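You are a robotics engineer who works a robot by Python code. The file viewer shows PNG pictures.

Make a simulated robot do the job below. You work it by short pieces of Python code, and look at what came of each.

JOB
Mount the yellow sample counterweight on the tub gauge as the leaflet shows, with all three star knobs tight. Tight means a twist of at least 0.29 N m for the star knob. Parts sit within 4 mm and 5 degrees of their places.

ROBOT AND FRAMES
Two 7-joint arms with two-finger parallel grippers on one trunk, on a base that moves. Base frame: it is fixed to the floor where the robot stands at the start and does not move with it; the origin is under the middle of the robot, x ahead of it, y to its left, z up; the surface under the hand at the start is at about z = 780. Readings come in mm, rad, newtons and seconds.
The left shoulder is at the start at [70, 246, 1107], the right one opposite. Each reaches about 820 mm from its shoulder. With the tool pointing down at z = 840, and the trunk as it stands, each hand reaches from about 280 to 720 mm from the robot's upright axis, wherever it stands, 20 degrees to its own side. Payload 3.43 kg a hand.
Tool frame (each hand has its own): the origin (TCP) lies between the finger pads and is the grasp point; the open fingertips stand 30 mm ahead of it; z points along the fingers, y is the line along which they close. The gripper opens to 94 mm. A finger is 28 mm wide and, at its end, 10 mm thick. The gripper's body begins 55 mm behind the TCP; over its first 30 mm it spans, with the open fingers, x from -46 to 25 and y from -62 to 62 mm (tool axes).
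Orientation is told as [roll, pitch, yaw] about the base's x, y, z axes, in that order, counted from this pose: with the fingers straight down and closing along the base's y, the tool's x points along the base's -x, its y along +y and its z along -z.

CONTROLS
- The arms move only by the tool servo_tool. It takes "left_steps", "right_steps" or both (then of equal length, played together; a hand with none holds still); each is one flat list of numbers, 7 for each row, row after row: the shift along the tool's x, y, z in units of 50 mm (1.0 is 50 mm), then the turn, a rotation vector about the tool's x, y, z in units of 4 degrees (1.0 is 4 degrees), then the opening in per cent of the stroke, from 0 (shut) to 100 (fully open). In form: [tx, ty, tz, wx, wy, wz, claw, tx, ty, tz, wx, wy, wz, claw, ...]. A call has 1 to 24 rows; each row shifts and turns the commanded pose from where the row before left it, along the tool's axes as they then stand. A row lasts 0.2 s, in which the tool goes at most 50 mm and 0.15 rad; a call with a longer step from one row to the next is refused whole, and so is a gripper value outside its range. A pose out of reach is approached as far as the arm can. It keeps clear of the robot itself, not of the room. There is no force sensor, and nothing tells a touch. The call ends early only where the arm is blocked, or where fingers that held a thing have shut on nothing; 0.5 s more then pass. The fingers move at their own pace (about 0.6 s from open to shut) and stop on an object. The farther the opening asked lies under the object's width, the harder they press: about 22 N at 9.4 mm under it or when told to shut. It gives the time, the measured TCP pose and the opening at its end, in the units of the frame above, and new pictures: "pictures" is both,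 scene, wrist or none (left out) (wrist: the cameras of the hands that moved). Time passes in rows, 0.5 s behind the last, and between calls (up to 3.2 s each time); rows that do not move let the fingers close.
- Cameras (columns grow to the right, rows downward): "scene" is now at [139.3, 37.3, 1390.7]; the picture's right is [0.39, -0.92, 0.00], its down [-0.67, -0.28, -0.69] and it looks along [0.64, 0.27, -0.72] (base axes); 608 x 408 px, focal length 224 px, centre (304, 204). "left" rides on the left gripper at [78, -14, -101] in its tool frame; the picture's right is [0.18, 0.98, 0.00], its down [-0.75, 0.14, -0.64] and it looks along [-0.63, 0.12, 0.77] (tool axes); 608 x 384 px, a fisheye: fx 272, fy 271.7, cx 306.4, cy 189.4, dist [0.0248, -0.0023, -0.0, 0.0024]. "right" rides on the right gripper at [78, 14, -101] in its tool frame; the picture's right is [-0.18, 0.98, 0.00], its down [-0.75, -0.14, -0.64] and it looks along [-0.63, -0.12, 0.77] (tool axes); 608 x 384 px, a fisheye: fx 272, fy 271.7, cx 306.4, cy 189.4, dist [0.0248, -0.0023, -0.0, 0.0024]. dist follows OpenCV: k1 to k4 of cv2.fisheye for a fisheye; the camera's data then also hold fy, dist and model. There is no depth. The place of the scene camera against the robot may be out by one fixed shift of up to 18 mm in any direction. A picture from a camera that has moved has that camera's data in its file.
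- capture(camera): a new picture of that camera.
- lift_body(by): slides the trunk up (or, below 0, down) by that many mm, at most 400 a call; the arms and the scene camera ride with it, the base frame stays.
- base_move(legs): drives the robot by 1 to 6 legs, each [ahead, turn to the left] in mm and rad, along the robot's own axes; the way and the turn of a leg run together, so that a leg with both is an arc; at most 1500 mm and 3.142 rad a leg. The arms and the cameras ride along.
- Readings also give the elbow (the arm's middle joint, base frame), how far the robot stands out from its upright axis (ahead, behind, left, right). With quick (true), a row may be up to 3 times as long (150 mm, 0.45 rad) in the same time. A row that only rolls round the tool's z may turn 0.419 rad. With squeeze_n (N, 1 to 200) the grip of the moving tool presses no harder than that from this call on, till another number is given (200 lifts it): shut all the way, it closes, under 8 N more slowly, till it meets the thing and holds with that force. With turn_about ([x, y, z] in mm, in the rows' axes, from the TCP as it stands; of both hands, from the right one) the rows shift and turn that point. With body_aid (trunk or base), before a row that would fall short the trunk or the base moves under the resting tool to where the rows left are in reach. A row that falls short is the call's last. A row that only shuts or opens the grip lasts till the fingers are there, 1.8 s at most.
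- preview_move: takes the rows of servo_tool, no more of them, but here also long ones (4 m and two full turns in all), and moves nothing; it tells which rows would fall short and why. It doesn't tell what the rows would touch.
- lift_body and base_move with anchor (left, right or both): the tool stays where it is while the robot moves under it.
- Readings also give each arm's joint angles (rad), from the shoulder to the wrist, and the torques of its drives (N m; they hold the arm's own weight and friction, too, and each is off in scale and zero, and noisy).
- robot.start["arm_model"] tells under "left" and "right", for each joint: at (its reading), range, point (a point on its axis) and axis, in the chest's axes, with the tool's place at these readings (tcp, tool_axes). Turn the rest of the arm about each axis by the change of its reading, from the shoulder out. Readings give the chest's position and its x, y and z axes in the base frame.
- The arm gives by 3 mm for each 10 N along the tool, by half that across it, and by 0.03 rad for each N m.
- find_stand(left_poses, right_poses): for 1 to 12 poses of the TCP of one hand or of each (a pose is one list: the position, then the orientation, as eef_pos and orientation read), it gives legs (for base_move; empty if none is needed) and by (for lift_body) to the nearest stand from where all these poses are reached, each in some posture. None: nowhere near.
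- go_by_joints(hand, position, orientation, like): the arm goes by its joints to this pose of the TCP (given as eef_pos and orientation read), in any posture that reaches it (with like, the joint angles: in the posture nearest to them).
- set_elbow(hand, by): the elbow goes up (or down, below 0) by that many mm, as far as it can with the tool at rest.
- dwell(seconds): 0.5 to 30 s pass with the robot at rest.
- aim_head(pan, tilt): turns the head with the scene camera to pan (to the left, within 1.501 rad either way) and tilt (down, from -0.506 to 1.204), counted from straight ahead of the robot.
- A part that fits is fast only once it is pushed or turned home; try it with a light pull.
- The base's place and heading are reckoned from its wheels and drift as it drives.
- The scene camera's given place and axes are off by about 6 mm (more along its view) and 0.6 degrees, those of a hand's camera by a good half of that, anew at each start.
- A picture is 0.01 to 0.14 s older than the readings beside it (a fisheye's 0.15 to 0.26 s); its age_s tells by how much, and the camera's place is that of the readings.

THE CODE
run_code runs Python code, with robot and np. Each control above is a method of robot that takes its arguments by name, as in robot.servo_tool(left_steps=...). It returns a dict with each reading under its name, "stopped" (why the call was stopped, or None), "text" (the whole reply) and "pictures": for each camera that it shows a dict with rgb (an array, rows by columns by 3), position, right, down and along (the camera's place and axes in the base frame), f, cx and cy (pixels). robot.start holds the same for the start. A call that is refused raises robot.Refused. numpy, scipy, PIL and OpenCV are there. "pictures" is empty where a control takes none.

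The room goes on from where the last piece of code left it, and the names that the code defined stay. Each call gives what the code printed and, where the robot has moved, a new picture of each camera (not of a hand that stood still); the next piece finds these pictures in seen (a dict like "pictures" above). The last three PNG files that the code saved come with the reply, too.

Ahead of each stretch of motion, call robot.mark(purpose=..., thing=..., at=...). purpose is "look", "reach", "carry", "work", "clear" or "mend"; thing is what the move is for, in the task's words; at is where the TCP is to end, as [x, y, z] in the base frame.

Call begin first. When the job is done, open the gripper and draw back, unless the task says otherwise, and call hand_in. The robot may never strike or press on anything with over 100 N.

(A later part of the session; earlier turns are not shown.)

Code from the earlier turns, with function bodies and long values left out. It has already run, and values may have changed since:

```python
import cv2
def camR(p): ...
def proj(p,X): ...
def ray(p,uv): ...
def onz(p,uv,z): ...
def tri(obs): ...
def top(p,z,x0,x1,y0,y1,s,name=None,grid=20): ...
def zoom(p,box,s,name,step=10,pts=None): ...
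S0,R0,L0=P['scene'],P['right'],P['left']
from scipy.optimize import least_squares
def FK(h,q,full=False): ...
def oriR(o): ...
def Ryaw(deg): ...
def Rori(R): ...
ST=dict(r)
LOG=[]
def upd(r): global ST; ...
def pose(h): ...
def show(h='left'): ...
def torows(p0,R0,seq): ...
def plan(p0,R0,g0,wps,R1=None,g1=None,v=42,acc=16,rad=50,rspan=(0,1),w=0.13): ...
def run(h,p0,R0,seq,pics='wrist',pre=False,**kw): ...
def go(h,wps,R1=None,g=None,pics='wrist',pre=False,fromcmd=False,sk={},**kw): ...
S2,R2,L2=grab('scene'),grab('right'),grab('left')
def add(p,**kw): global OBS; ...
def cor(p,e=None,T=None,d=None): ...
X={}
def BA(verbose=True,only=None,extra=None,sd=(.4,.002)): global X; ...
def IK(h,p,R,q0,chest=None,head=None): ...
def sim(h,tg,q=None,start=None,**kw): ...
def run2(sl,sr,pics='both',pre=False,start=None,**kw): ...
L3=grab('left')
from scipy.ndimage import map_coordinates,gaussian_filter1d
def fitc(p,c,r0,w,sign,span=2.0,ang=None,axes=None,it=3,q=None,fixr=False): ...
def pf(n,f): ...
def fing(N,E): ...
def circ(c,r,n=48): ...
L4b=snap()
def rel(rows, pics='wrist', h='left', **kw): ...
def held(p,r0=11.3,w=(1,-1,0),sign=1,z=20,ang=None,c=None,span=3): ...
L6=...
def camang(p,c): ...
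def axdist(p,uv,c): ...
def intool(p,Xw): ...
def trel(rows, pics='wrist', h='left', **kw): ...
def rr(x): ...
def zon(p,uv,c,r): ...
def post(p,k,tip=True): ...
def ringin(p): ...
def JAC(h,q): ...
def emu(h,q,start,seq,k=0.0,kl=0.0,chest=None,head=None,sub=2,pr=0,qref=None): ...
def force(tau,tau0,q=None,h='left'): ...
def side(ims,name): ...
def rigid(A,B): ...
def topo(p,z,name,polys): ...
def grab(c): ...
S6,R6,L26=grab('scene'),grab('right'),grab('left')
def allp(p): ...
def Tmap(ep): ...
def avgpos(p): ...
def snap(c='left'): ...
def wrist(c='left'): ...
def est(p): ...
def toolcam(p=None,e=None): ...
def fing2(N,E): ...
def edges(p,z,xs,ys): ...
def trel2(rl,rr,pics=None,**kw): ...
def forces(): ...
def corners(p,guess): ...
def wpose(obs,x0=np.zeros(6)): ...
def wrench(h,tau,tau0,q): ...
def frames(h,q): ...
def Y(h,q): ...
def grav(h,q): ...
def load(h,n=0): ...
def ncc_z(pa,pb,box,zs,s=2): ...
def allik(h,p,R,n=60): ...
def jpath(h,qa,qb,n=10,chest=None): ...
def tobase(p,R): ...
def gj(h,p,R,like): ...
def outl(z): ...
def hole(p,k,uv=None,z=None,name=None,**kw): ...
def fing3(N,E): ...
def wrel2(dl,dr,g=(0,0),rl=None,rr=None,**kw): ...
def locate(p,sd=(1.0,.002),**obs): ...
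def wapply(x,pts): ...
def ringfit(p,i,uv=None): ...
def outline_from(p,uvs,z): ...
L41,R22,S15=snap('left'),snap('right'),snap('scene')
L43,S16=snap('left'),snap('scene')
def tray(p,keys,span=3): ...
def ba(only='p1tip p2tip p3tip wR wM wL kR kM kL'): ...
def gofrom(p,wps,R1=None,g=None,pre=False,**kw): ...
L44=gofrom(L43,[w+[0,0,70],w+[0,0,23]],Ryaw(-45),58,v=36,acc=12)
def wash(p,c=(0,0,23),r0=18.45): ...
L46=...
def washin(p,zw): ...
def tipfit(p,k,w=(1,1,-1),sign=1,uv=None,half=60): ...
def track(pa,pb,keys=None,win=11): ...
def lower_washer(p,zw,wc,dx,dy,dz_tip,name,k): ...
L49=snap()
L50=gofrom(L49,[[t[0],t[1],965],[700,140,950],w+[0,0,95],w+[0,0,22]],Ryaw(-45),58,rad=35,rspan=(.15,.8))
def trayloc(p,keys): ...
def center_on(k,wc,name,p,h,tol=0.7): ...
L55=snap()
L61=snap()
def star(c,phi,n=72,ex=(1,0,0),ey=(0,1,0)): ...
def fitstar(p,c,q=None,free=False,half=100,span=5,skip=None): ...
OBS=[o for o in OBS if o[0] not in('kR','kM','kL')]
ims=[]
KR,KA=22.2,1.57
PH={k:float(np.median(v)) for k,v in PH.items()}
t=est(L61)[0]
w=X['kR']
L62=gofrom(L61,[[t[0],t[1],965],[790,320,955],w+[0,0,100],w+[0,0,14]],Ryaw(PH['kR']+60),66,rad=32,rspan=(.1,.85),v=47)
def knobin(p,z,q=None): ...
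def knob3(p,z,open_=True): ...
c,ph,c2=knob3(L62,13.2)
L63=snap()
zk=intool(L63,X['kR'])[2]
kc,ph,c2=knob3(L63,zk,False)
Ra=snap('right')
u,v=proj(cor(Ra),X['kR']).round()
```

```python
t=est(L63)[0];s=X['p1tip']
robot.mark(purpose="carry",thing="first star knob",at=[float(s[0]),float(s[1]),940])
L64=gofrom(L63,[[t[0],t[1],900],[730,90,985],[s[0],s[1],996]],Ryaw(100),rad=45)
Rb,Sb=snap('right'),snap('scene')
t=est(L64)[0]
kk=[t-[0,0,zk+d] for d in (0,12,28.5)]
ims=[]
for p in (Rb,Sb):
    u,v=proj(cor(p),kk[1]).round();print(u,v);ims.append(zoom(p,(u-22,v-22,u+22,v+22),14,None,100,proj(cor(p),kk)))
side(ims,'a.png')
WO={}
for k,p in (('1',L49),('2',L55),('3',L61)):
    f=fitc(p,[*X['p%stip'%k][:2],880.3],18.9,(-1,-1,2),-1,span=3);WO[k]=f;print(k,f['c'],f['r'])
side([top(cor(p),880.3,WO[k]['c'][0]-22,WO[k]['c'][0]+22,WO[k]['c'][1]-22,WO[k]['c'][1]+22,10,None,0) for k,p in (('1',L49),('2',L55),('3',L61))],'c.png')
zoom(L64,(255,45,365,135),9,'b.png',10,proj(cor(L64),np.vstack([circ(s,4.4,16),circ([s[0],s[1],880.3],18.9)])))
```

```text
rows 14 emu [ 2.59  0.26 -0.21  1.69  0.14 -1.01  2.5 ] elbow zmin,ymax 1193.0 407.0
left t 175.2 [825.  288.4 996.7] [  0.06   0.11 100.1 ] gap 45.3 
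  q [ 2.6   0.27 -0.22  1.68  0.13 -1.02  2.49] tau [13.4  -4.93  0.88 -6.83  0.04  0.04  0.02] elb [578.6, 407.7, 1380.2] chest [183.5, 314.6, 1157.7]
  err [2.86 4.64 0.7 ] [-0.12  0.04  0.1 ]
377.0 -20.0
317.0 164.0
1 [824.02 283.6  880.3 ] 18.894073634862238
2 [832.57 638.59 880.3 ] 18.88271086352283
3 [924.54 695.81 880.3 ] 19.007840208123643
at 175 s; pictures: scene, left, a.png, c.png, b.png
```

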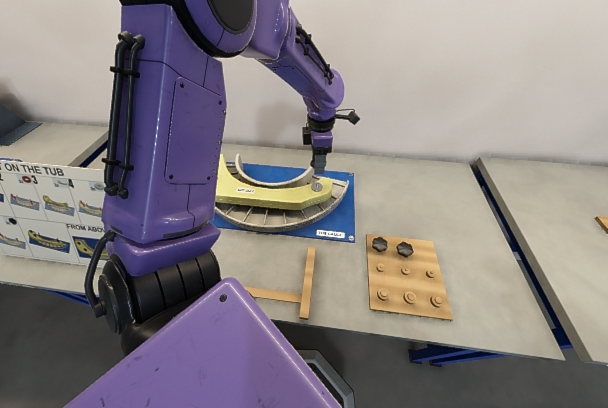

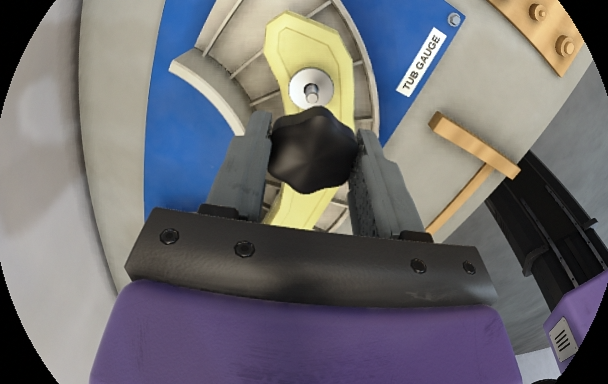

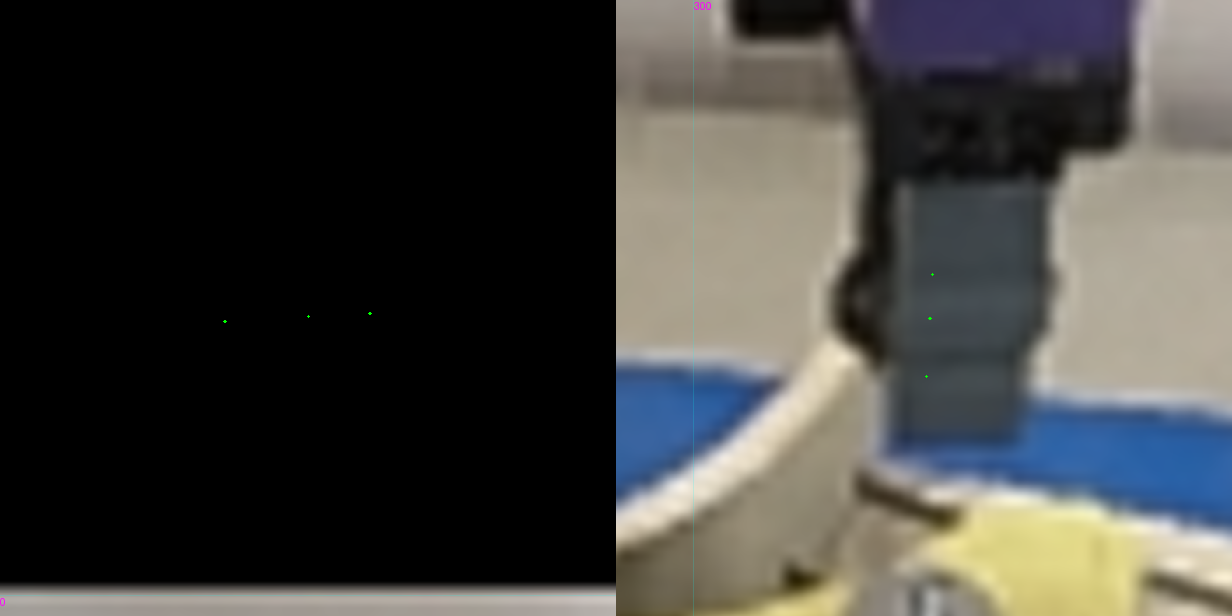

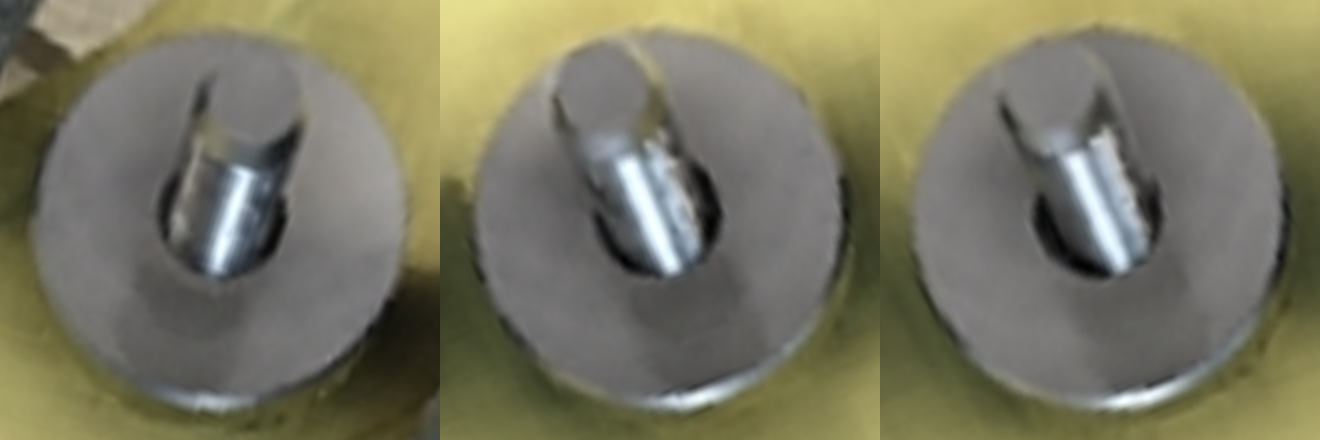

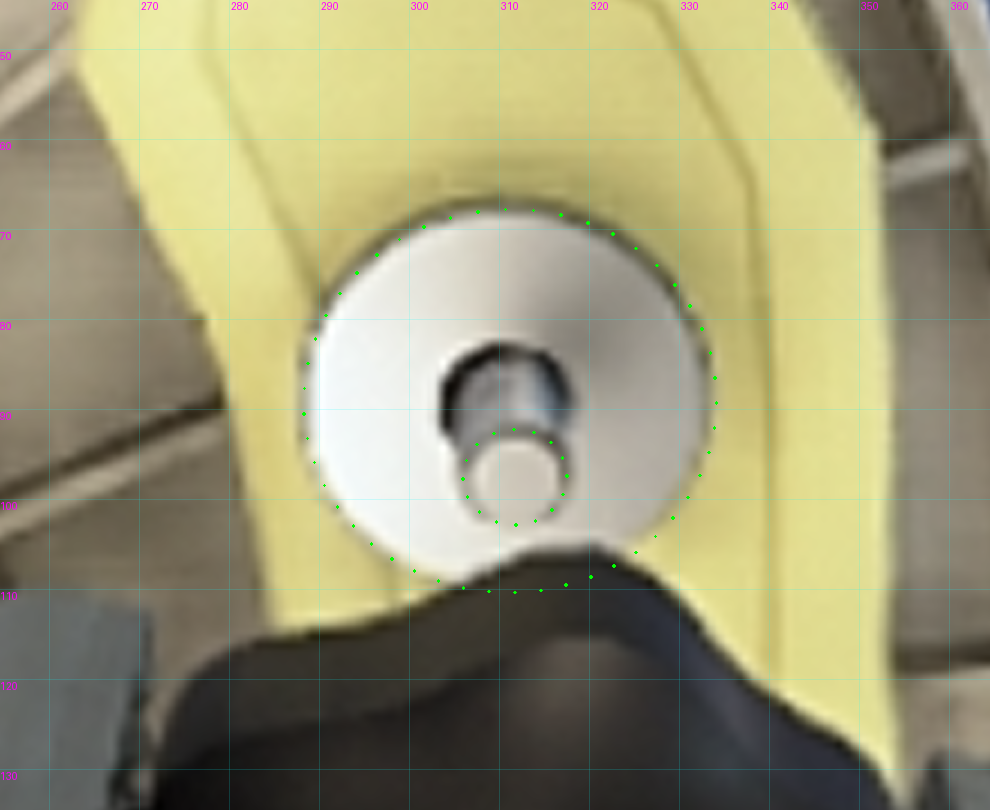

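```python
def warc(p,c):
    a=camang(p,np.array(c));f=fitc(p,c,18.7,(-1,-1,2),-1,span=3,ang=a+np.arange(-72,73,3),fixr=True);return f
def stud_high(p,k,uv):
    s=onz(cor(p),uv,X[k][2]);f=warc(p,[s[0],s[1],880.3]);print('stud',s,'washer',f['c'],f['mad'],'in tool',intool(p,s));return s,s-f['c']
s,off=stud_high(L64,'p1tip',(311.8,98.0))
robot.mark(purpose="carry",thing="first star knob",at=[float(s[0]),float(s[1]),940])
R1=Ryaw(118)
L65=gofrom(L64,[s+[0,0,zk+28.5+3.5]-R1@[kc[0],kc[1],0]],R1,v=22,acc=10)
f=warc(L65,s-off);s2=f['c']+off;print(f['mad'],'stud in tool',intool(L65,s2));load('left')
zoom(L65,(255,55,365,145),8,'b.png',10,f['pts'])
```

```text
stud [821.97 284.09 898.81] washer [822.89 283.05 880.3 ] 0.09824635808888615 in tool [-0.53  2.19 97.9 ]
  rows 4 emu [ 2.46  0.22 -0.24  1.69  0.21 -0.87  2.68] elbow zmin,ymax 1359.0 404.0
left t 176.6 [821.2 289.4 943.3] [ -0.23   0.11 118.32] gap 45.3 
  q [ 2.47  0.21 -0.26  1.71  0.22 -0.85  2.67] tau [14.16 -3.73  0.25 -6.1  -0.01 -0.03  0.03] elb [590.0, 380.9, 1357.4] chest [183.7, 314.8, 1157.7]
  err [-0.88  5.11 -0.57] [ 0.01 -0.26  0.32]
0.09189294387497071 stud in tool [-0.23  0.07 44.42]
  load left [ 0.98  1.02 -0.85 -0.24  0.14 -0.02] dtau [ 0.39 -0.18  0.58 -0.03 -0.01 -0.04  0.02]
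at 177 s; pictures: scene, left, b.png
```

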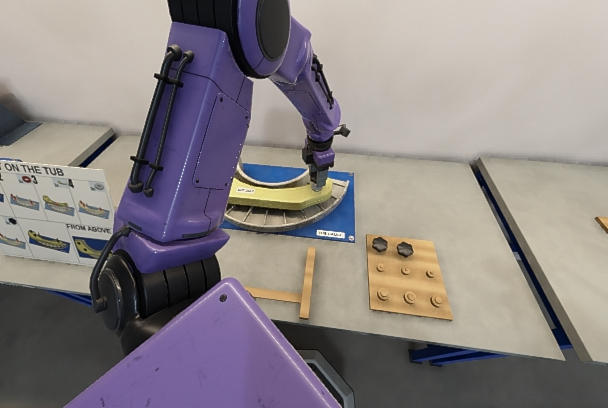

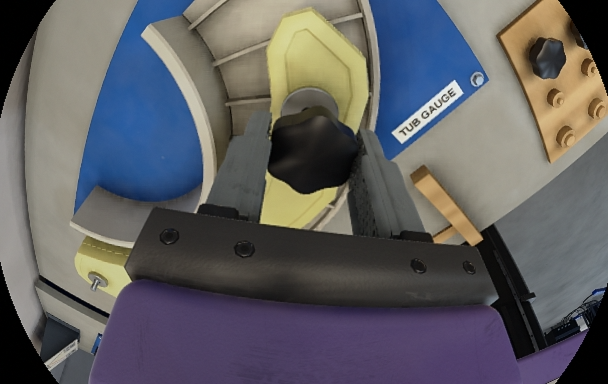

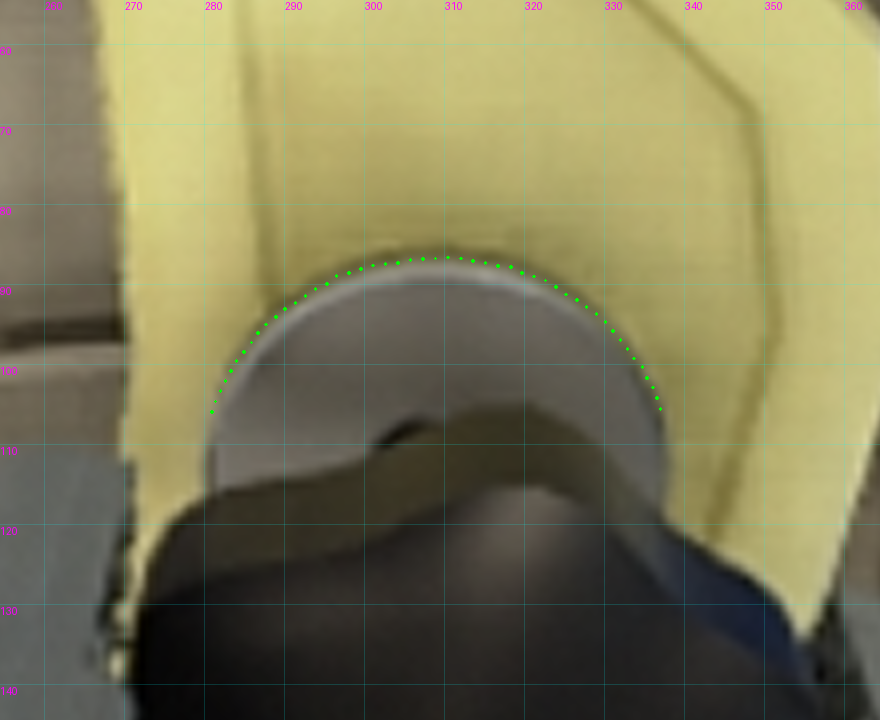

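```python
def fz(n=0):
    n0=len(LOG)
    for i in range(n): upd(robot.dwell(seconds=0.5))
    tau=np.mean([l['left_joint torques'] for l in LOG[n0-1:]],0);q=np.array(ST['left_joint angles']);d=tau-grav('left',q)
    t,R,J=JAC('left',q);M=np.c_[(R.T@J[:3]*.3).T,(R.T@J[3:])[2]];Wt=1/np.array([.45,.45,.35,.35,.07,.07,.04])
    F=-np.linalg.lstsq(M*Wt[:,None],d*Wt,rcond=None)[0];print('  tool force',F[:3],'twist %.2f'%F[3]);return F
robot.mark(purpose="carry",thing="first star knob",at=[822,284,938])
fz()
trel([(-0.2,0,3,0,0,0,0),(0,0,2.5,0,0,0,0)],pics=None);F=fz(1)
L66=snap();knob3(L66,zk,False);f=warc(L66,s-off);print('stud in tool',intool(L66,f['c']+off),est(L66)[0])
```

```text
tool force [ 0.05 -0.53  0.94] twist 0.00
left t 177.4 [822.6 287.  936.6] [ -0.23   0.11 118.32] gap 45.3 
  q [ 2.46  0.21 -0.25  1.7   0.22 -0.84  2.67] tau [13.34 -3.86  0.28 -6.5   0.02  0.1  -0.01] elb [594.2, 377.1, 1357.5] chest [183.8, 314.7, 1157.7]
  tool force [-0.69 -0.08 -0.07] twist -0.01
  star [ 0.06  0.31 13.06] phi 0.0 r 22.20 a 1.57 mad 0.20
  knob by size [ 0.35  0.2  12.72] phi -0.1 mad 0.08 | at z [0.13 0.22] mad 0.09
stud in tool [ 0.03 -0.39 38.26] [821.61 283.14 937.07]
at 178 s; pictures: scene, left
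```

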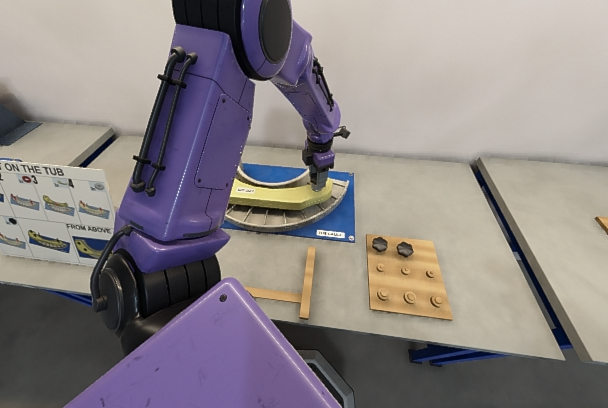

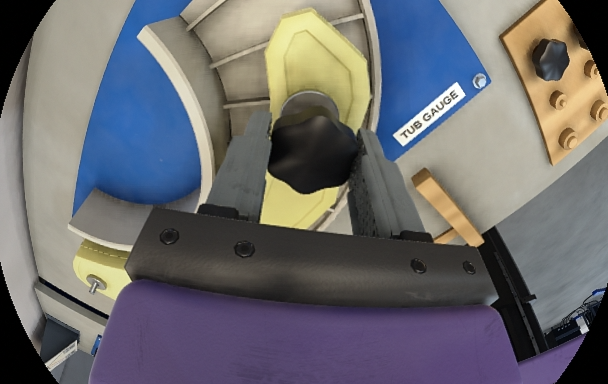

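```python
robot.mark(purpose="carry",thing="first star knob",at=[822,284,930])
for i in range(4):
    trel([(0,-0.2 if i==0 else 0,3.5,0,0,0,0)],pics=None);F=fz(1)
    if F[2]<-3.5: break
L67=snap();knob3(L67,zk,False);f=warc(L67,s-off);print('stud in tool',intool(L67,f['c']+off),est(L67)[0])
```

```text
left t 178.4 [822.  290.2 933.9] [ -0.23   0.11 118.32] gap 45.3 
  q [ 2.45  0.21 -0.25  1.7   0.22 -0.83  2.66] tau [13.5  -3.68 -0.14 -6.07 -0.02 -0.05  0.  ] elb [595.1, 377.4, 1353.6] chest [183.9, 314.7, 1157.7]
  tool force [-0.04 -0.25  0.32] twist -0.04
left t 179.5 [821.9 288.  930.8] [ -0.23   0.   118.32] gap 45.3 
  q [ 2.44  0.21 -0.25  1.7   0.22 -0.83  2.66] tau [13.83 -3.21 -0.16 -5.87 -0.02  0.08 -0.03] elb [594.9, 377.2, 1351.9] chest [183.9, 314.6, 1157.7]
  tool force [-0.28  0.15  0.04] twist -0.01
left t 180.6 [822.  289.  927.7] [ -0.23   0.11 118.32] gap 45.3 
  q [ 2.43  0.21 -0.25  1.7   0.22 -0.82  2.65] tau [13.63 -2.88  0.18 -6.18 -0.01  0.12  0.  ] elb [598.1, 373.1, 1356.3] chest [183.8, 314.6, 1157.7]
  tool force [-0.54 -0.03 -0.43] twist -0.02
left t 181.5 [821.3 288.9 926.4] [ -0.34   0.11 118.32] gap 45.4 
  q [ 2.43  0.21 -0.25  1.7   0.22 -0.81  2.65] tau [11.64 -3.5   0.17 -4.6   0.05 -0.09  0.02] elb [598.1, 373.1, 1356.3] chest [183.8, 314.8, 1157.8]
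  tool force [ 0.35 -1.72 -4.05] twist -0.00
  star [ 0.29  0.4  13.06] phi 0.5 r 22.20 a 1.57 mad 0.19
  knob by size [ 0.62  0.22 12.68] phi 0.5 mad 0.14 | at z [0.33 0.28] mad 0.16
stud in tool [-0.02  0.27 26.63] [820.9  284.07 925.44]
at 182 s; pictures: scene, left
```

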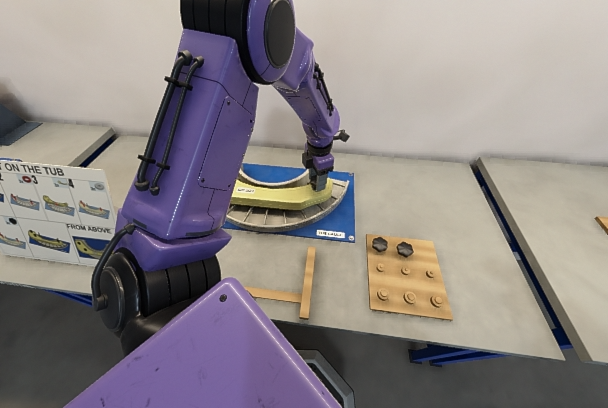

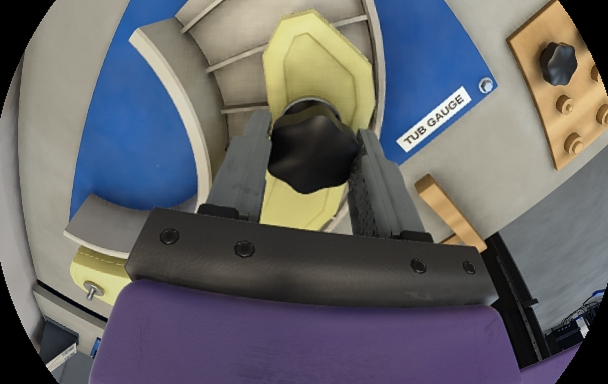

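```python
def roll(deg,g,dz=0,step=23.5,xy=(0,0)):
    n=int(np.ceil(abs(deg)/step));rows=[(0,0,0,0,0,deg/n,g)]*n
    if dz or xy[0] or xy[1]:
        a=np.sign(deg)*min(8,abs(deg));n=int(np.ceil(abs(deg-a)/step));rows=[(xy[0],xy[1],dz,0,0,a,g)]+[(0,0,0,0,0,(deg-a)/max(n,1),g)]*n
    return rows
def turn(deg,dz=0,step=23.5,xy=(0,0)):
    trel(roll(deg,0,dz,step,xy),pics=None);F=fz(1);p=snap();c,ph,c2=knob3(p,zk,False);print('  tcp',est(p)[0]);return F,ph,p
robot.mark(purpose="work",thing="first star knob",at=[822,284,922])
F,ph,p=turn(150,0.8)
if abs(F[3])<0.15 and abs(ph)<4: F,ph,p=turn(165,0.6)
```

```text
left t 184.0 [822.7 287.9 925.3] [  0.06  -0.4  -31.46] gap 45.3 
  q [ 2.44  0.78  0.18  1.69 -0.64 -1.08  0.72] tau [10.07 -5.18  4.82 -1.89  0.25 -0.2  -0.03] elb [646.5, 505.2, 1300.6] chest [183.6, 314.7, 1158.2]
  tool force [-2.8   1.19 -5.02] twist -0.08
  star [ 0.25  0.38 13.06] phi 0.6 r 22.20 a 1.57 mad 0.22
  knob by size [ 2.37 -0.1  10.64] phi 0.1 mad 0.17 | at z [0.34 0.28] mad 0.20
  tcp [822.36 283.24 925.03]
left t 186.6 [822.5 288.7 926.2] [  0.11   0.23 163.75] gap 45.3 
  q [ 2.19  1.11  0.66  1.7  -0.93 -1.44 -1.89] tau [10.06 -4.83  7.02 -2.01 -0.13 -0.32 -0.04] elb [660.8, 560.8, 1225.2] chest [183.6, 314.8, 1158.1]
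  tool force [ 1.01  1.42 -2.66] twist -0.08
  star [ 0.04  0.43 13.06] phi -0.5 r 22.20 a 1.57 mad 0.19
  knob by size [ 0.59  0.26 12.39] phi -0.4 mad 0.17 | at z [0.05 0.37] mad 0.23
  tcp [822.12 283.49 925.37]
at 187 s; pictures: scene, left
```

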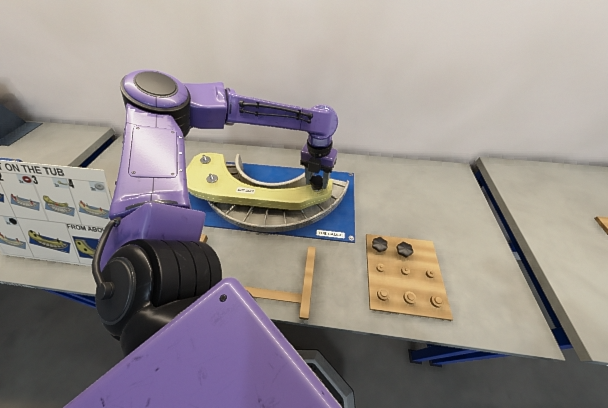

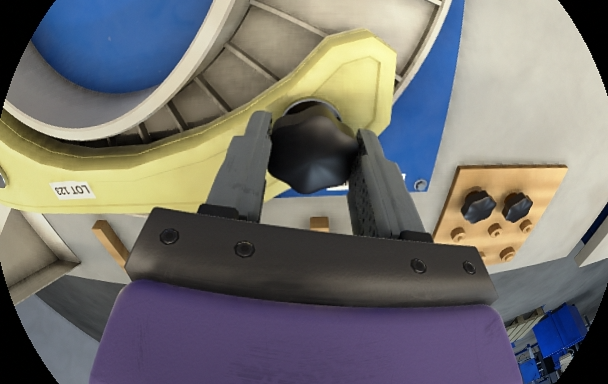

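```python
F,ph,L68=turn(45,0.3)
def sink(pa,pb,zplane=874.6):
    # change of the hand's place between two pictures at like yaw, from the weight's top face
    A,B=[cv2.cvtColor(p['rgb'],cv2.COLOR_RGB2GRAY) for p in (pa,pb)]
    return None
for p in (L67,L68):
    f=fitc(p,[0,0,45],18.7,(-1,-1,2),-1,span=3,ang=np.arange(-50,51,3),fixr=True,q=toolcam(p));print(f['c'],f['mad'])
side([zoom(p,(255,0,385,135),5,None,10) for p in (L67,L68)],'a.png')
```

```text
left t 188.1 [822.7 288.9 926. ] [ -0.23   0.11 118.49] gap 45.3 
  q [ 2.11  1.14  0.78  1.69 -0.95 -1.49 -2.64] tau [10.53 -4.68  7.67 -1.34  0.09  0.29 -0.05] elb [661.9, 565.1, 1212.1] chest [183.6, 314.7, 1157.9]
  tool force [-1.19 -0.73 -3.29] twist -0.05
  star [ 0.13  0.38 13.06] phi -0.2 r 22.20 a 1.57 mad 0.20
  knob by size [ 0.58  0.26 12.5 ] phi -0.1 mad 0.16 | at z [0.14 0.33] mad 0.16
  tcp [821.45 283.7  925.17]
[ 1.75 -0.27 45.  ] 0.004462313196379242
[ 1.11 -0.04 45.  ] 0.08850106751597586
at 189 s; pictures: scene, left, a.png
```

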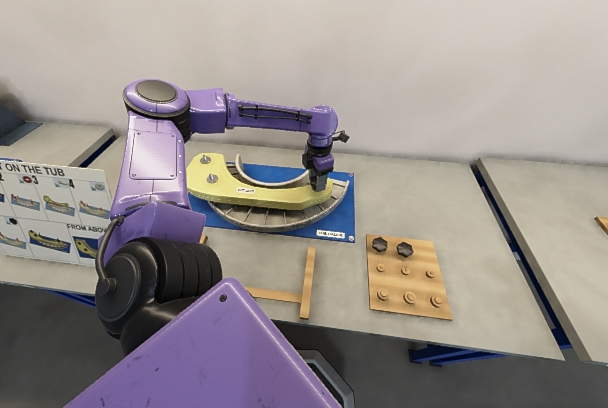

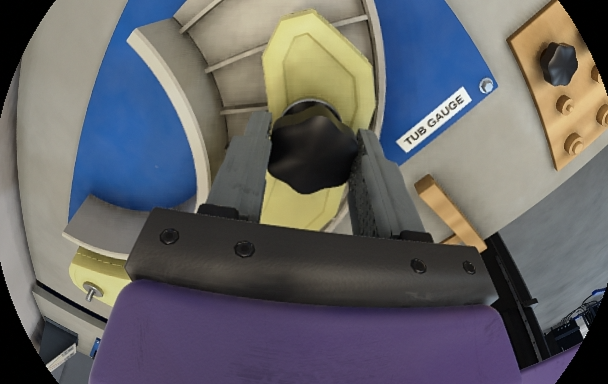

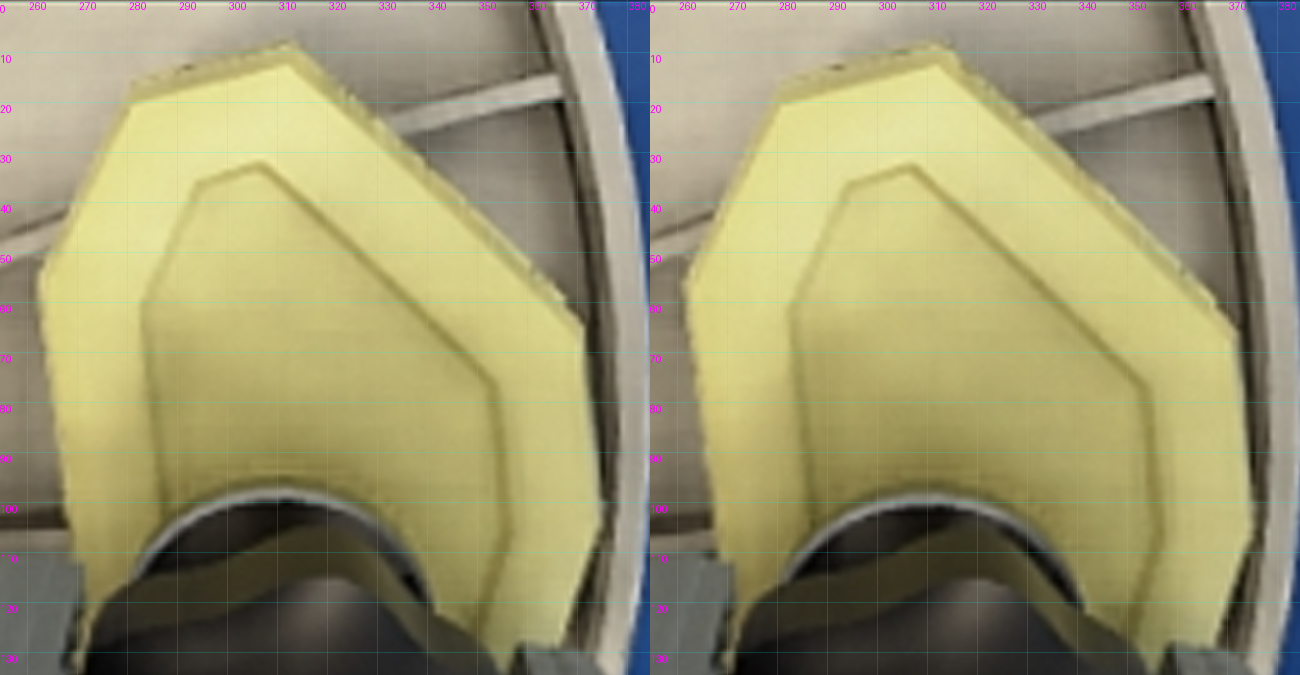

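```python
show()
L=snap('left')
from PIL import Image
Image.fromarray(L['rgb']).resize((1216,768)).save('cur.png')
```

```text
left t 188.6 [822.7 288.9 926. ] [ -0.23   0.11 118.37] gap 45.3 
  q [ 2.1   1.14  0.78  1.69 -0.95 -1.49 -2.65] tau [10.78 -4.62  7.43 -1.34  0.12  0.13 -0.02] elb [661.9, 565.1, 1212.1] chest [183.5, 314.9, 1157.9]
at 189 s; pictures: cur.png
```

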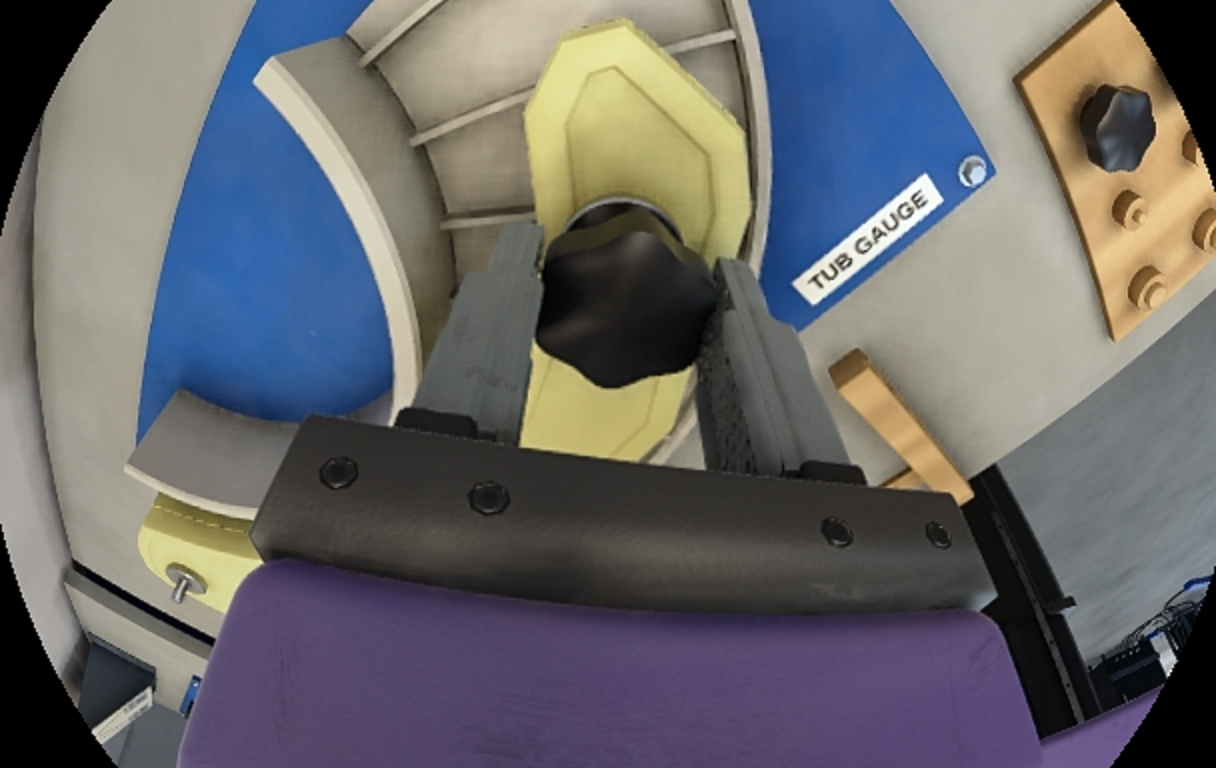

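```python
def flat(rows):
    f=[]
    for r_ in rows: f+=[r_[0]/50,r_[1]/50,r_[2]/50,r_[3]/4,r_[4]/4,r_[5]/4,r_[6]]
    return [float(x) for x in f]
for d in (-300,-360):
    print(d,robot.preview_move(left_steps=flat([(0,0,0,0,0,0,60)]+roll(d,60)))['text'])
for l in LOG[-14:]:
    print(l['time_s'],np.round(l['left_joint angles'],2),np.round(l['left_eef_pos'],1),np.degrees(l['left_orientation']).round(1),l['left_elbow'])
c,ph,c2=knob3(L,zk,False)
```

```text
-300 every row is in reach
-360 every row is in reach
178.4 [ 2.45  0.21 -0.25  1.7   0.22 -0.83  2.66] [822.  290.2 933.9] [ -0.2   0.1 118.3] [595.1, 377.4, 1353.6]
178.9 [ 2.45  0.21 -0.25  1.7   0.22 -0.84  2.66] [821.8 290.2 934.1] [ -0.2   0.1 118.3] [595.1, 377.4, 1353.6]
179.5 [ 2.44  0.22 -0.25  1.7   0.22 -0.83  2.66] [821.9 288.  930.8] [ -0.2   0.  118.3] [594.9, 377.2, 1351.9]
180.0 [ 2.44  0.22 -0.25  1.7   0.22 -0.83  2.66] [821.8 288.  930.9] [ -0.2   0.1 118.3] [594.9, 377.2, 1351.9]
180.6 [ 2.43  0.22 -0.25  1.7   0.22 -0.82  2.66] [822.  289.  927.7] [ -0.2   0.1 118.3] [598.1, 373.1, 1356.3]
181.1 [ 2.43  0.22 -0.25  1.7   0.22 -0.82  2.66] [821.8 289.1 927.6] [ -0.2   0.1 118.3] [598.1, 373.1, 1356.3]
181.5 [ 2.43  0.22 -0.25  1.7   0.22 -0.81  2.65] [821.3 288.9 926.4] [ -0.3   0.1 118.3] [598.1, 373.1, 1356.3]
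182.0 [ 2.43  0.22 -0.25  1.7   0.22 -0.81  2.65] [821.3 288.9 926.4] [ -0.3   0.2 118.3] [598.1, 373.1, 1356.3]
184.0 [ 2.44  0.78  0.18  1.69 -0.64 -1.08  0.72] [822.7 287.9 925.3] [  0.1  -0.4 -31.5] [646.5, 505.2, 1300.6]
184.5 [ 2.44  0.78  0.18  1.69 -0.64 -1.08  0.72] [822.7 287.9 925.3] [ -0.1  -0.3 -31.6] [646.5, 505.2, 1300.6]
186.6 [ 2.19  1.11  0.66  1.7  -0.92 -1.44 -1.88] [822.5 288.7 926.2] [  0.1   0.2 163.8] [660.8, 560.8, 1225.2]
187.1 [ 2.19  1.11  0.66  1.69 -0.92 -1.44 -1.89] [822.5 288.7 926.2] [  0.1   0.2 163.7] [660.8, 560.8, 1225.2]
188.1 [ 2.11  1.14  0.78  1.69 -0.95 -1.49 -2.64] [822.7 288.9 926. ] [ -0.2   0.1 118.5] [661.9, 565.1, 1212.1]
188.6 [ 2.1   1.14  0.78  1.69 -0.95 -1.49 -2.65] [822.7 288.9 926. ] [ -0.2   0.1 118.4] [661.9, 565.1, 1212.1]
  star [ 0.1   0.35 13.06] phi -0.5 r 22.20 a 1.57 mad 0.21
  knob by size [ 0.58  0.28 12.49] phi -0.1 mad 0.15 | at z [0.13 0.35] mad 0.19
at 189 s; pictures: scene
```

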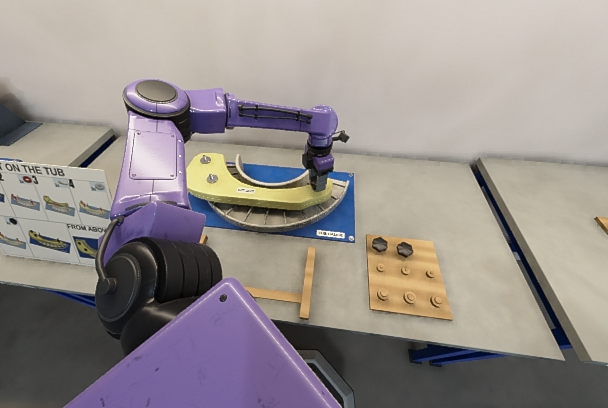

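```python
robot.mark(purpose='work',thing='first star knob (roll back for the next turn)',at=[822,289,926])
trel([(0,0,0,0,0,0,66)]+roll(-300,66),pics=None)
L=snap();print(est(L)[0])
c,ph,c2=knob3(L,zk,True)
F=fz(0)
```

```text
left t 192.2 [823.6 288.6 922.4] [ 0.23 -0.11 58.5 ] gap 62.4 
  q [ 2.45  0.45 -0.08  1.69 -0.21 -0.87  1.93] tau [12.75 -4.34  2.78 -5.91 -0.04  0.09  0.  ] elb [623.0, 435.1, 1338.7] chest [183.7, 314.0, 1158.1]
[821.97 283.92 922.08]
  star [-1.62 -0.65 13.06] phi -1.8 r 22.20 a 1.57 mad 0.33
  knob by size [ 0.06 -0.45 10.77] phi -1.4 mad 0.21 | at z [-1.98  0.1 ] mad 0.40
  tool force [-0.16  0.8  -1.36] twist -0.02
at 192 s; pictures: scene, left
```

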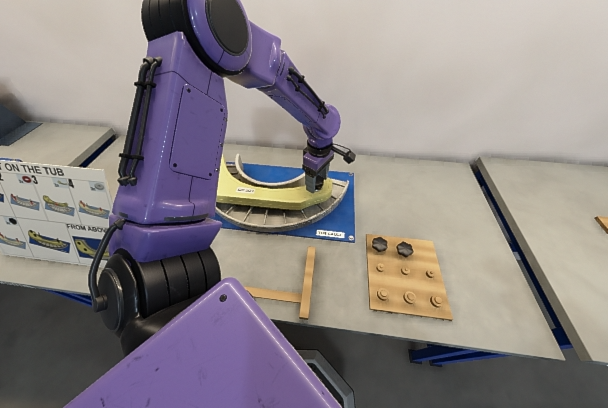

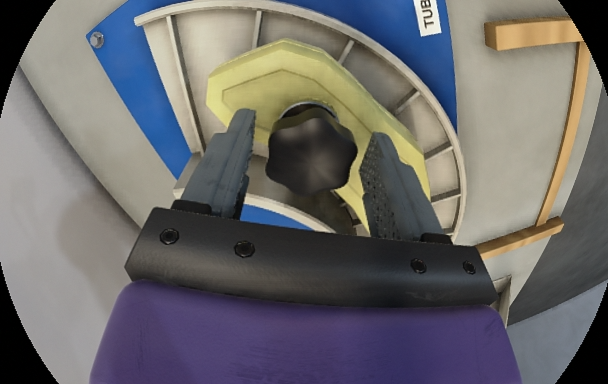

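```python
zk=10.9
robot.mark(purpose='work',thing='first star knob (screw down)',at=[822,289,922])
def turn(deg,dz=0,step=23.5,xy=(0,0),pre=[],n=0,**kw):
    trel(pre+roll(deg,0,dz,step,xy),pics=None,**kw);F=fz(n);p=snap();c,ph,c2=knob3(p,zk,False);print('  tcp',est(p)[0]);return F,ph,p
F,ph,L=turn(150,0.8,pre=roll(-61,66)+[(0,0,0,0,0,0,60),(0,0,0,0,0,0,0)],squeeze_n=14)
```

```text
left t 196.4 [823.3 288.  921.6] [  0.23  -0.29 -30.71] gap 45.4 
  q [ 2.43  0.79  0.2   1.7  -0.67 -1.09  0.75] tau [12.13 -5.63  4.88 -2.76  0.39 -0.57 -0.06] elb [647.1, 506.8, 1298.0] chest [183.4, 314.2, 1159.1]
  tool force [-5.04  0.49  0.98] twist -0.06
  star [ 0.49  0.37 10.9 ] phi 0.7 r 22.20 a 1.57 mad 0.22
  knob by size [ 0.81  0.27 10.63] phi 0.7 mad 0.17 | at z [0.6 0.3] mad 0.14
  tcp [822.57 283.54 921.55]
at 196 s; pictures: scene, left
```

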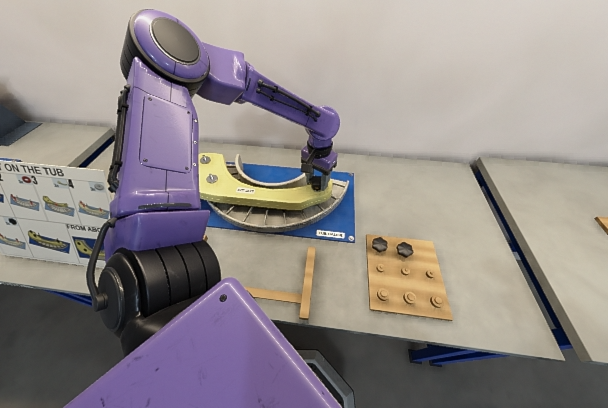

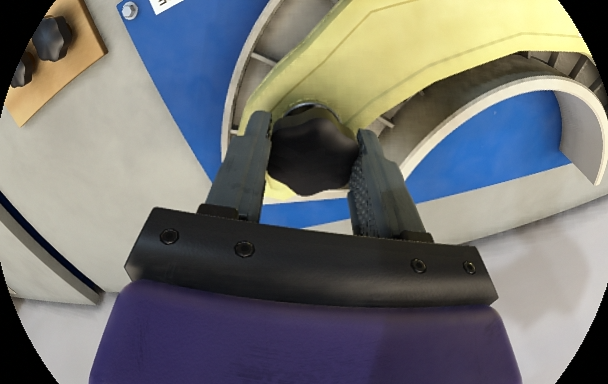

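```python
F,ph,L=turn(210,0.8)
```

```text
left t 198.8 [822.5 288.7 918.6] [ -0.11   0.17 119.52] gap 45.4 
  q [ 2.1   1.15  0.79  1.69 -0.96 -1.49 -2.63] tau [11.19 -3.88  7.83 -2.61 -0.23 -0.56 -0.04] elb [659.9, 567.9, 1209.8] chest [184.2, 313.4, 1158.2]
  tool force [2.8  1.56 0.72] twist -0.05
  star [ 0.47  0.43 10.9 ] phi 0.5 r 22.20 a 1.57 mad 0.23
  knob by size [ 0.59  0.28 10.8 ] phi 0.4 mad 0.19 | at z [0.5 0.3] mad 0.19
  tcp [821.34 284.72 919.83]
at 199 s; pictures: scene, left
```

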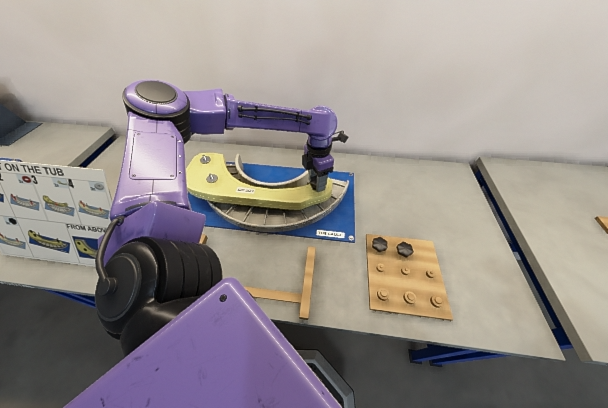

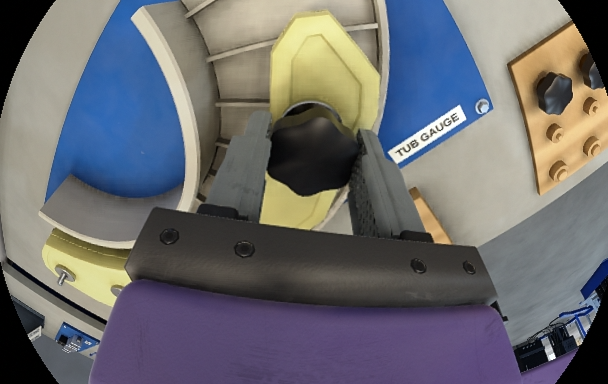

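```python
old=np.array(Image.open('cur.png').resize((608,384)))
a=Image.open('cur.png').crop((520,170,740,290)).resize((880,480),Image.BICUBIC)
b=Image.fromarray(L['rgb']).crop((260,85,370,145)).resize((880,480),Image.BICUBIC)
im=Image.new('RGB',(880,960));im.paste(a,(0,0));im.paste(b,(0,480))
im=Image.fromarray((255*(np.array(im)/255)**.6).astype('uint8'));im.save('cmp.png')
```

```text
at 199 s; pictures: cmp.png
```

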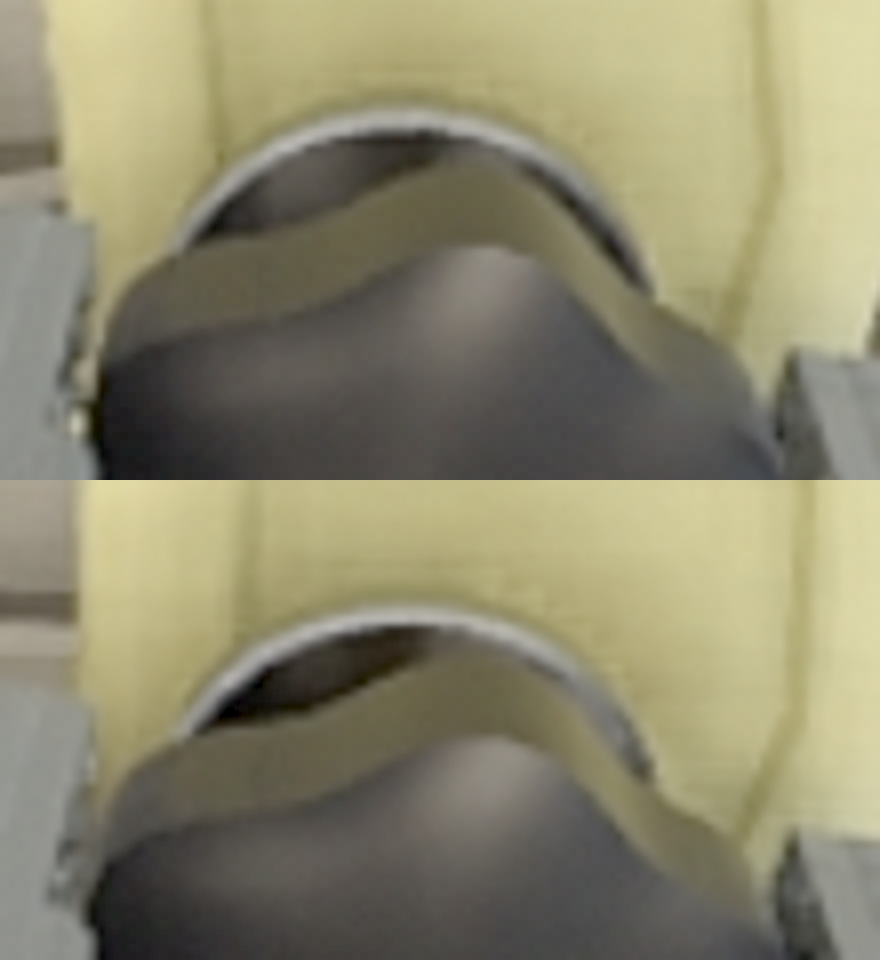

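```python
def back(deg=360): return [(0,0,0,0,0,0,66)]+roll(-deg,66)
robot.mark(purpose='work',thing='first star knob (screw down)',at=[822,289,920])
trel(back(360.5),pics=None)
L=snap();print(est(L)[0])
c,ph,c2=knob3(L,zk,True)
```

```text
left t 203.0 [822.1 288.4 918.8] [ -0.17  -0.23 120.03] gap 62.5 
  q [ 2.42  0.25 -0.22  1.69  0.15 -0.81  2.73] tau [13.57 -3.04  0.54 -5.96 -0.1   0.05  0.  ] elb [603.7, 380.4, 1350.4] chest [184.0, 313.7, 1158.4]
[820.85 284.38 919.63]
  star [ 0.28 -0.12 10.9 ] phi 0.4 r 22.20 a 1.57 mad 0.18
  knob by size [ 0.32 -0.23 10.92] phi 0.7 mad 0.15 | at z [ 0.33 -0.23] mad 0.15
at 203 s; pictures: scene, left
```

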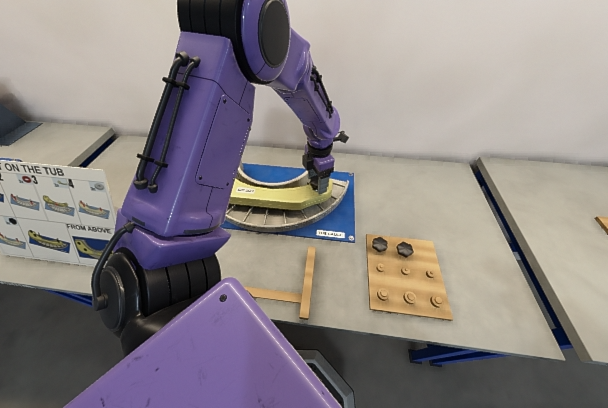

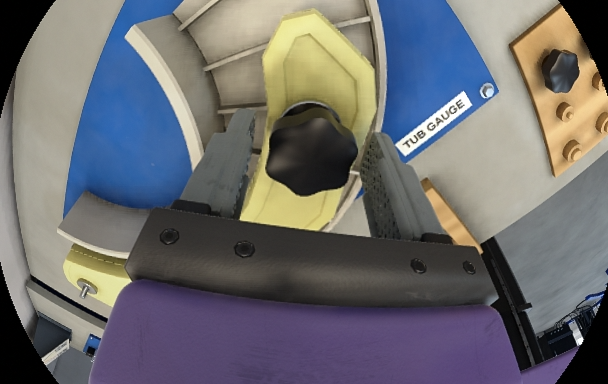

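```python
tot=0
for i in range(8):
    F,ph,L=turn(45,0.0,pre=[(0,0,0,0,0,0,0)] if i==0 else []);tot+=45
    if F[3]<-0.14 or ph<-2 or ST['left_finger_gap']>46 or ST['stopped']: break
print('turned',tot)
```

```text
left t 205.0 [822.4 289.1 920.9] [-0.23  0.   74.77] gap 45.4 
  q [ 2.45  0.41 -0.11  1.69 -0.14 -0.84  2.15] tau [12.33 -4.06  2.98 -4.52  0.22 -0.24  0.  ] elb [616.7, 421.9, 1341.5] chest [184.4, 313.7, 1158.1]
  tool force [-1.51 -2.5  -1.37] twist -0.03
  star [ 1.14  0.43 10.9 ] phi 0.4 r 22.20 a 1.57 mad 0.13
  knob by size [ 2.91 -0.04  8.83] phi 0.6 mad 0.21 | at z [1.19 0.44] mad 0.25
  tcp [821.78 285.28 921.02]
left t 206.1 [823.9 287.8 919.8] [-0.11 -0.23 29.85] gap 45.4 
  q [ 2.46  0.56  0.01  1.69 -0.39 -0.92  1.57] tau [12.41 -5.72  3.96 -2.75  0.54 -0.27 -0.06] elb [631.6, 461.5, 1328.2] chest [184.7, 315.1, 1157.8]
  tool force [-4.88 -1.66 -0.82] twist -0.07
  star [ 1.11  0.37 10.9 ] phi 0.5 r 22.20 a 1.57 mad 0.10
  knob by size [ 1.28  0.32 10.72] phi 0.6 mad 0.13 | at z [1.15 0.34] mad 0.14
  tcp [823.56 284.65 919.69]
left t 207.0 [824.1 287.5 920.1] [  0.23  -0.34 -15.18] gap 45.4 
  q [ 2.44  0.74  0.15  1.69 -0.62 -1.04  0.97] tau [12.67 -5.61  5.36 -2.25  0.54 -0.49  0.03] elb [642.0, 496.8, 1305.9] chest [185.0, 314.7, 1158.3]
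  tool force [-5.82  0.21  1.96] twist 0.01
  star [-0.36  1.28 10.9 ] phi -2.4 r 22.20 a 1.57 mad 0.73
  knob by size [ 0.58  0.73 11.42] phi -0.5 mad 0.24 | at z [1.   0.57] mad 0.21
  tcp [823.59 283.13 919.62]
left t 207.8 [823.6 287.  920. ] [  0.11  -0.23 -60.1 ] gap 45.4 
  q [ 2.4   0.88  0.29  1.69 -0.75 -1.17  0.31] tau [12.1  -5.08  5.48 -3.49 -0.15 -0.84  0.01] elb [653.1, 527.5, 1277.1] chest [184.3, 314.4, 1158.6]
  tool force [-5.08 -0.68  2.08] twist -0.01
  star [ 1.09  0.41 10.9 ] phi 0.5 r 22.20 a 1.57 mad 0.28
  knob by size [ 1.04  0.29 11.07] phi 0.3 mad 0.14 | at z [1.17 0.27] mad 0.15
  tcp [823.32 282.1  920.32]
left t 208.7 [821.5 287.2 919.7] [   0.29    0.   -105.02] gap 45.4 
  q [ 2.33  0.99  0.44  1.7  -0.84 -1.28 -0.38] tau [10.9  -5.06  6.04 -2.82 -0.23 -0.83 -0.1 ] elb [656.8, 540.4, 1252.4] chest [183.8, 314.3, 1159.4]
  tool force [-3.97  2.43  0.01] twist -0.12
  star [ 0.94  0.36 10.9 ] phi 0.1 r 22.20 a 1.57 mad 0.14
  knob by size [ 1.14  0.3  10.74] phi 0.3 mad 0.14 | at z [1.01 0.32] mad 0.12
  tcp [821.4  282.28 920.08]
left t 209.7 [821.  287.7 919.5] [   0.17    0.17 -150.11] gap 45.4 
  q [ 2.24  1.07  0.58  1.7  -0.9  -1.38 -1.11] tau [12.83 -5.47  7.42 -3.62 -0.37 -0.56 -0.01] elb [660.8, 556.7, 1235.4] chest [184.2, 313.2, 1157.6]
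  tool force [-2.33  2.55  2.69] twist -0.02
  star [ 0.22 -0.99 10.9 ] phi 0.8 r 22.20 a 1.57 mad 0.30
  knob by size [ 0.95  0.21 10.82] phi -0.3 mad 0.43 | at z [0.9  0.24] mad 0.42
  tcp [821.15 283.05 920.05]
left t 210.7 [820.9 288.1 920. ] [  0.     0.06 164.9 ] gap 45.4 
  q [ 2.15  1.12  0.71  1.7  -0.94 -1.45 -1.85] tau [13.27 -4.22  7.92 -2.96 -0.42 -0.44 -0.09] elb [659.4, 563.7, 1217.1] chest [183.7, 314.6, 1158.3]
  tool force [-0.59  2.78  2.42] twist -0.09
  star [ 0.85  0.64 10.9 ] phi 0.5 r 22.20 a 1.57 mad 0.27
  knob by size [3.07 0.12 8.55] phi 0.6 mad 0.21 | at z [1.06 0.47] mad 0.28
  tcp [820.12 283.68 919.65]
left t 212.2 [822.6 289.4 919.8] [ -0.17   0.11 119.86] gap 45.4 
  q [ 2.1   1.15  0.79  1.7  -0.96 -1.49 -2.62] tau [13.72 -4.53  9.22 -1.79  0.03  0.    0.08] elb [662.1, 569.3, 1211.0] chest [185.1, 314.5, 1157.1]
  tool force [ 0.37 -0.1   3.77] twist 0.07
  star [ 1.04  0.57 10.9 ] phi 0.6 r 22.20 a 1.57 mad 0.28
  knob by size [ 3.11 -0.01  8.59] phi 0.0 mad 0.14 | at z [1.11 0.39] mad 0.20
  tcp [821.64 284.49 920.34]
turned 360
at 212 s; pictures: scene, left
```

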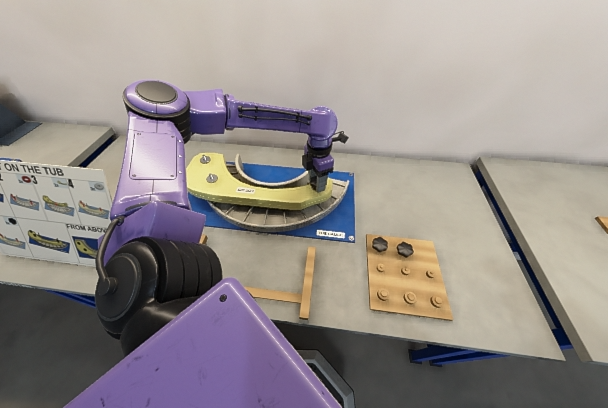

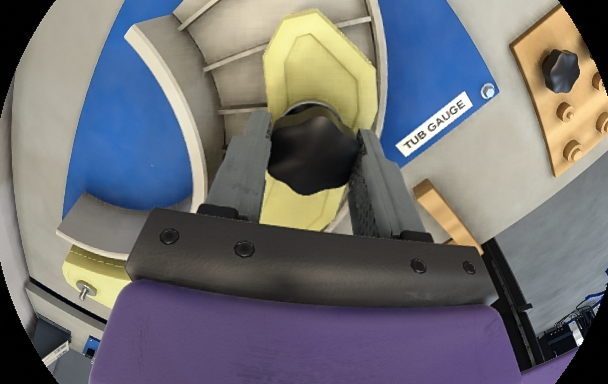

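```python
prev=Image.open('cmp.png').copy()
b=Image.fromarray(L['rgb']).crop((260,85,370,145)).resize((880,480),Image.BICUBIC)
b=Image.fromarray((255*(np.array(b)/255)**.6).astype('uint8'))
im=Image.new('RGB',(880,1440));im.paste(prev,(0,0));im.paste(b,(0,960));im.save('cmp2.png')
KT3=L
```

```text
at 212 s; pictures: cmp2.png
```

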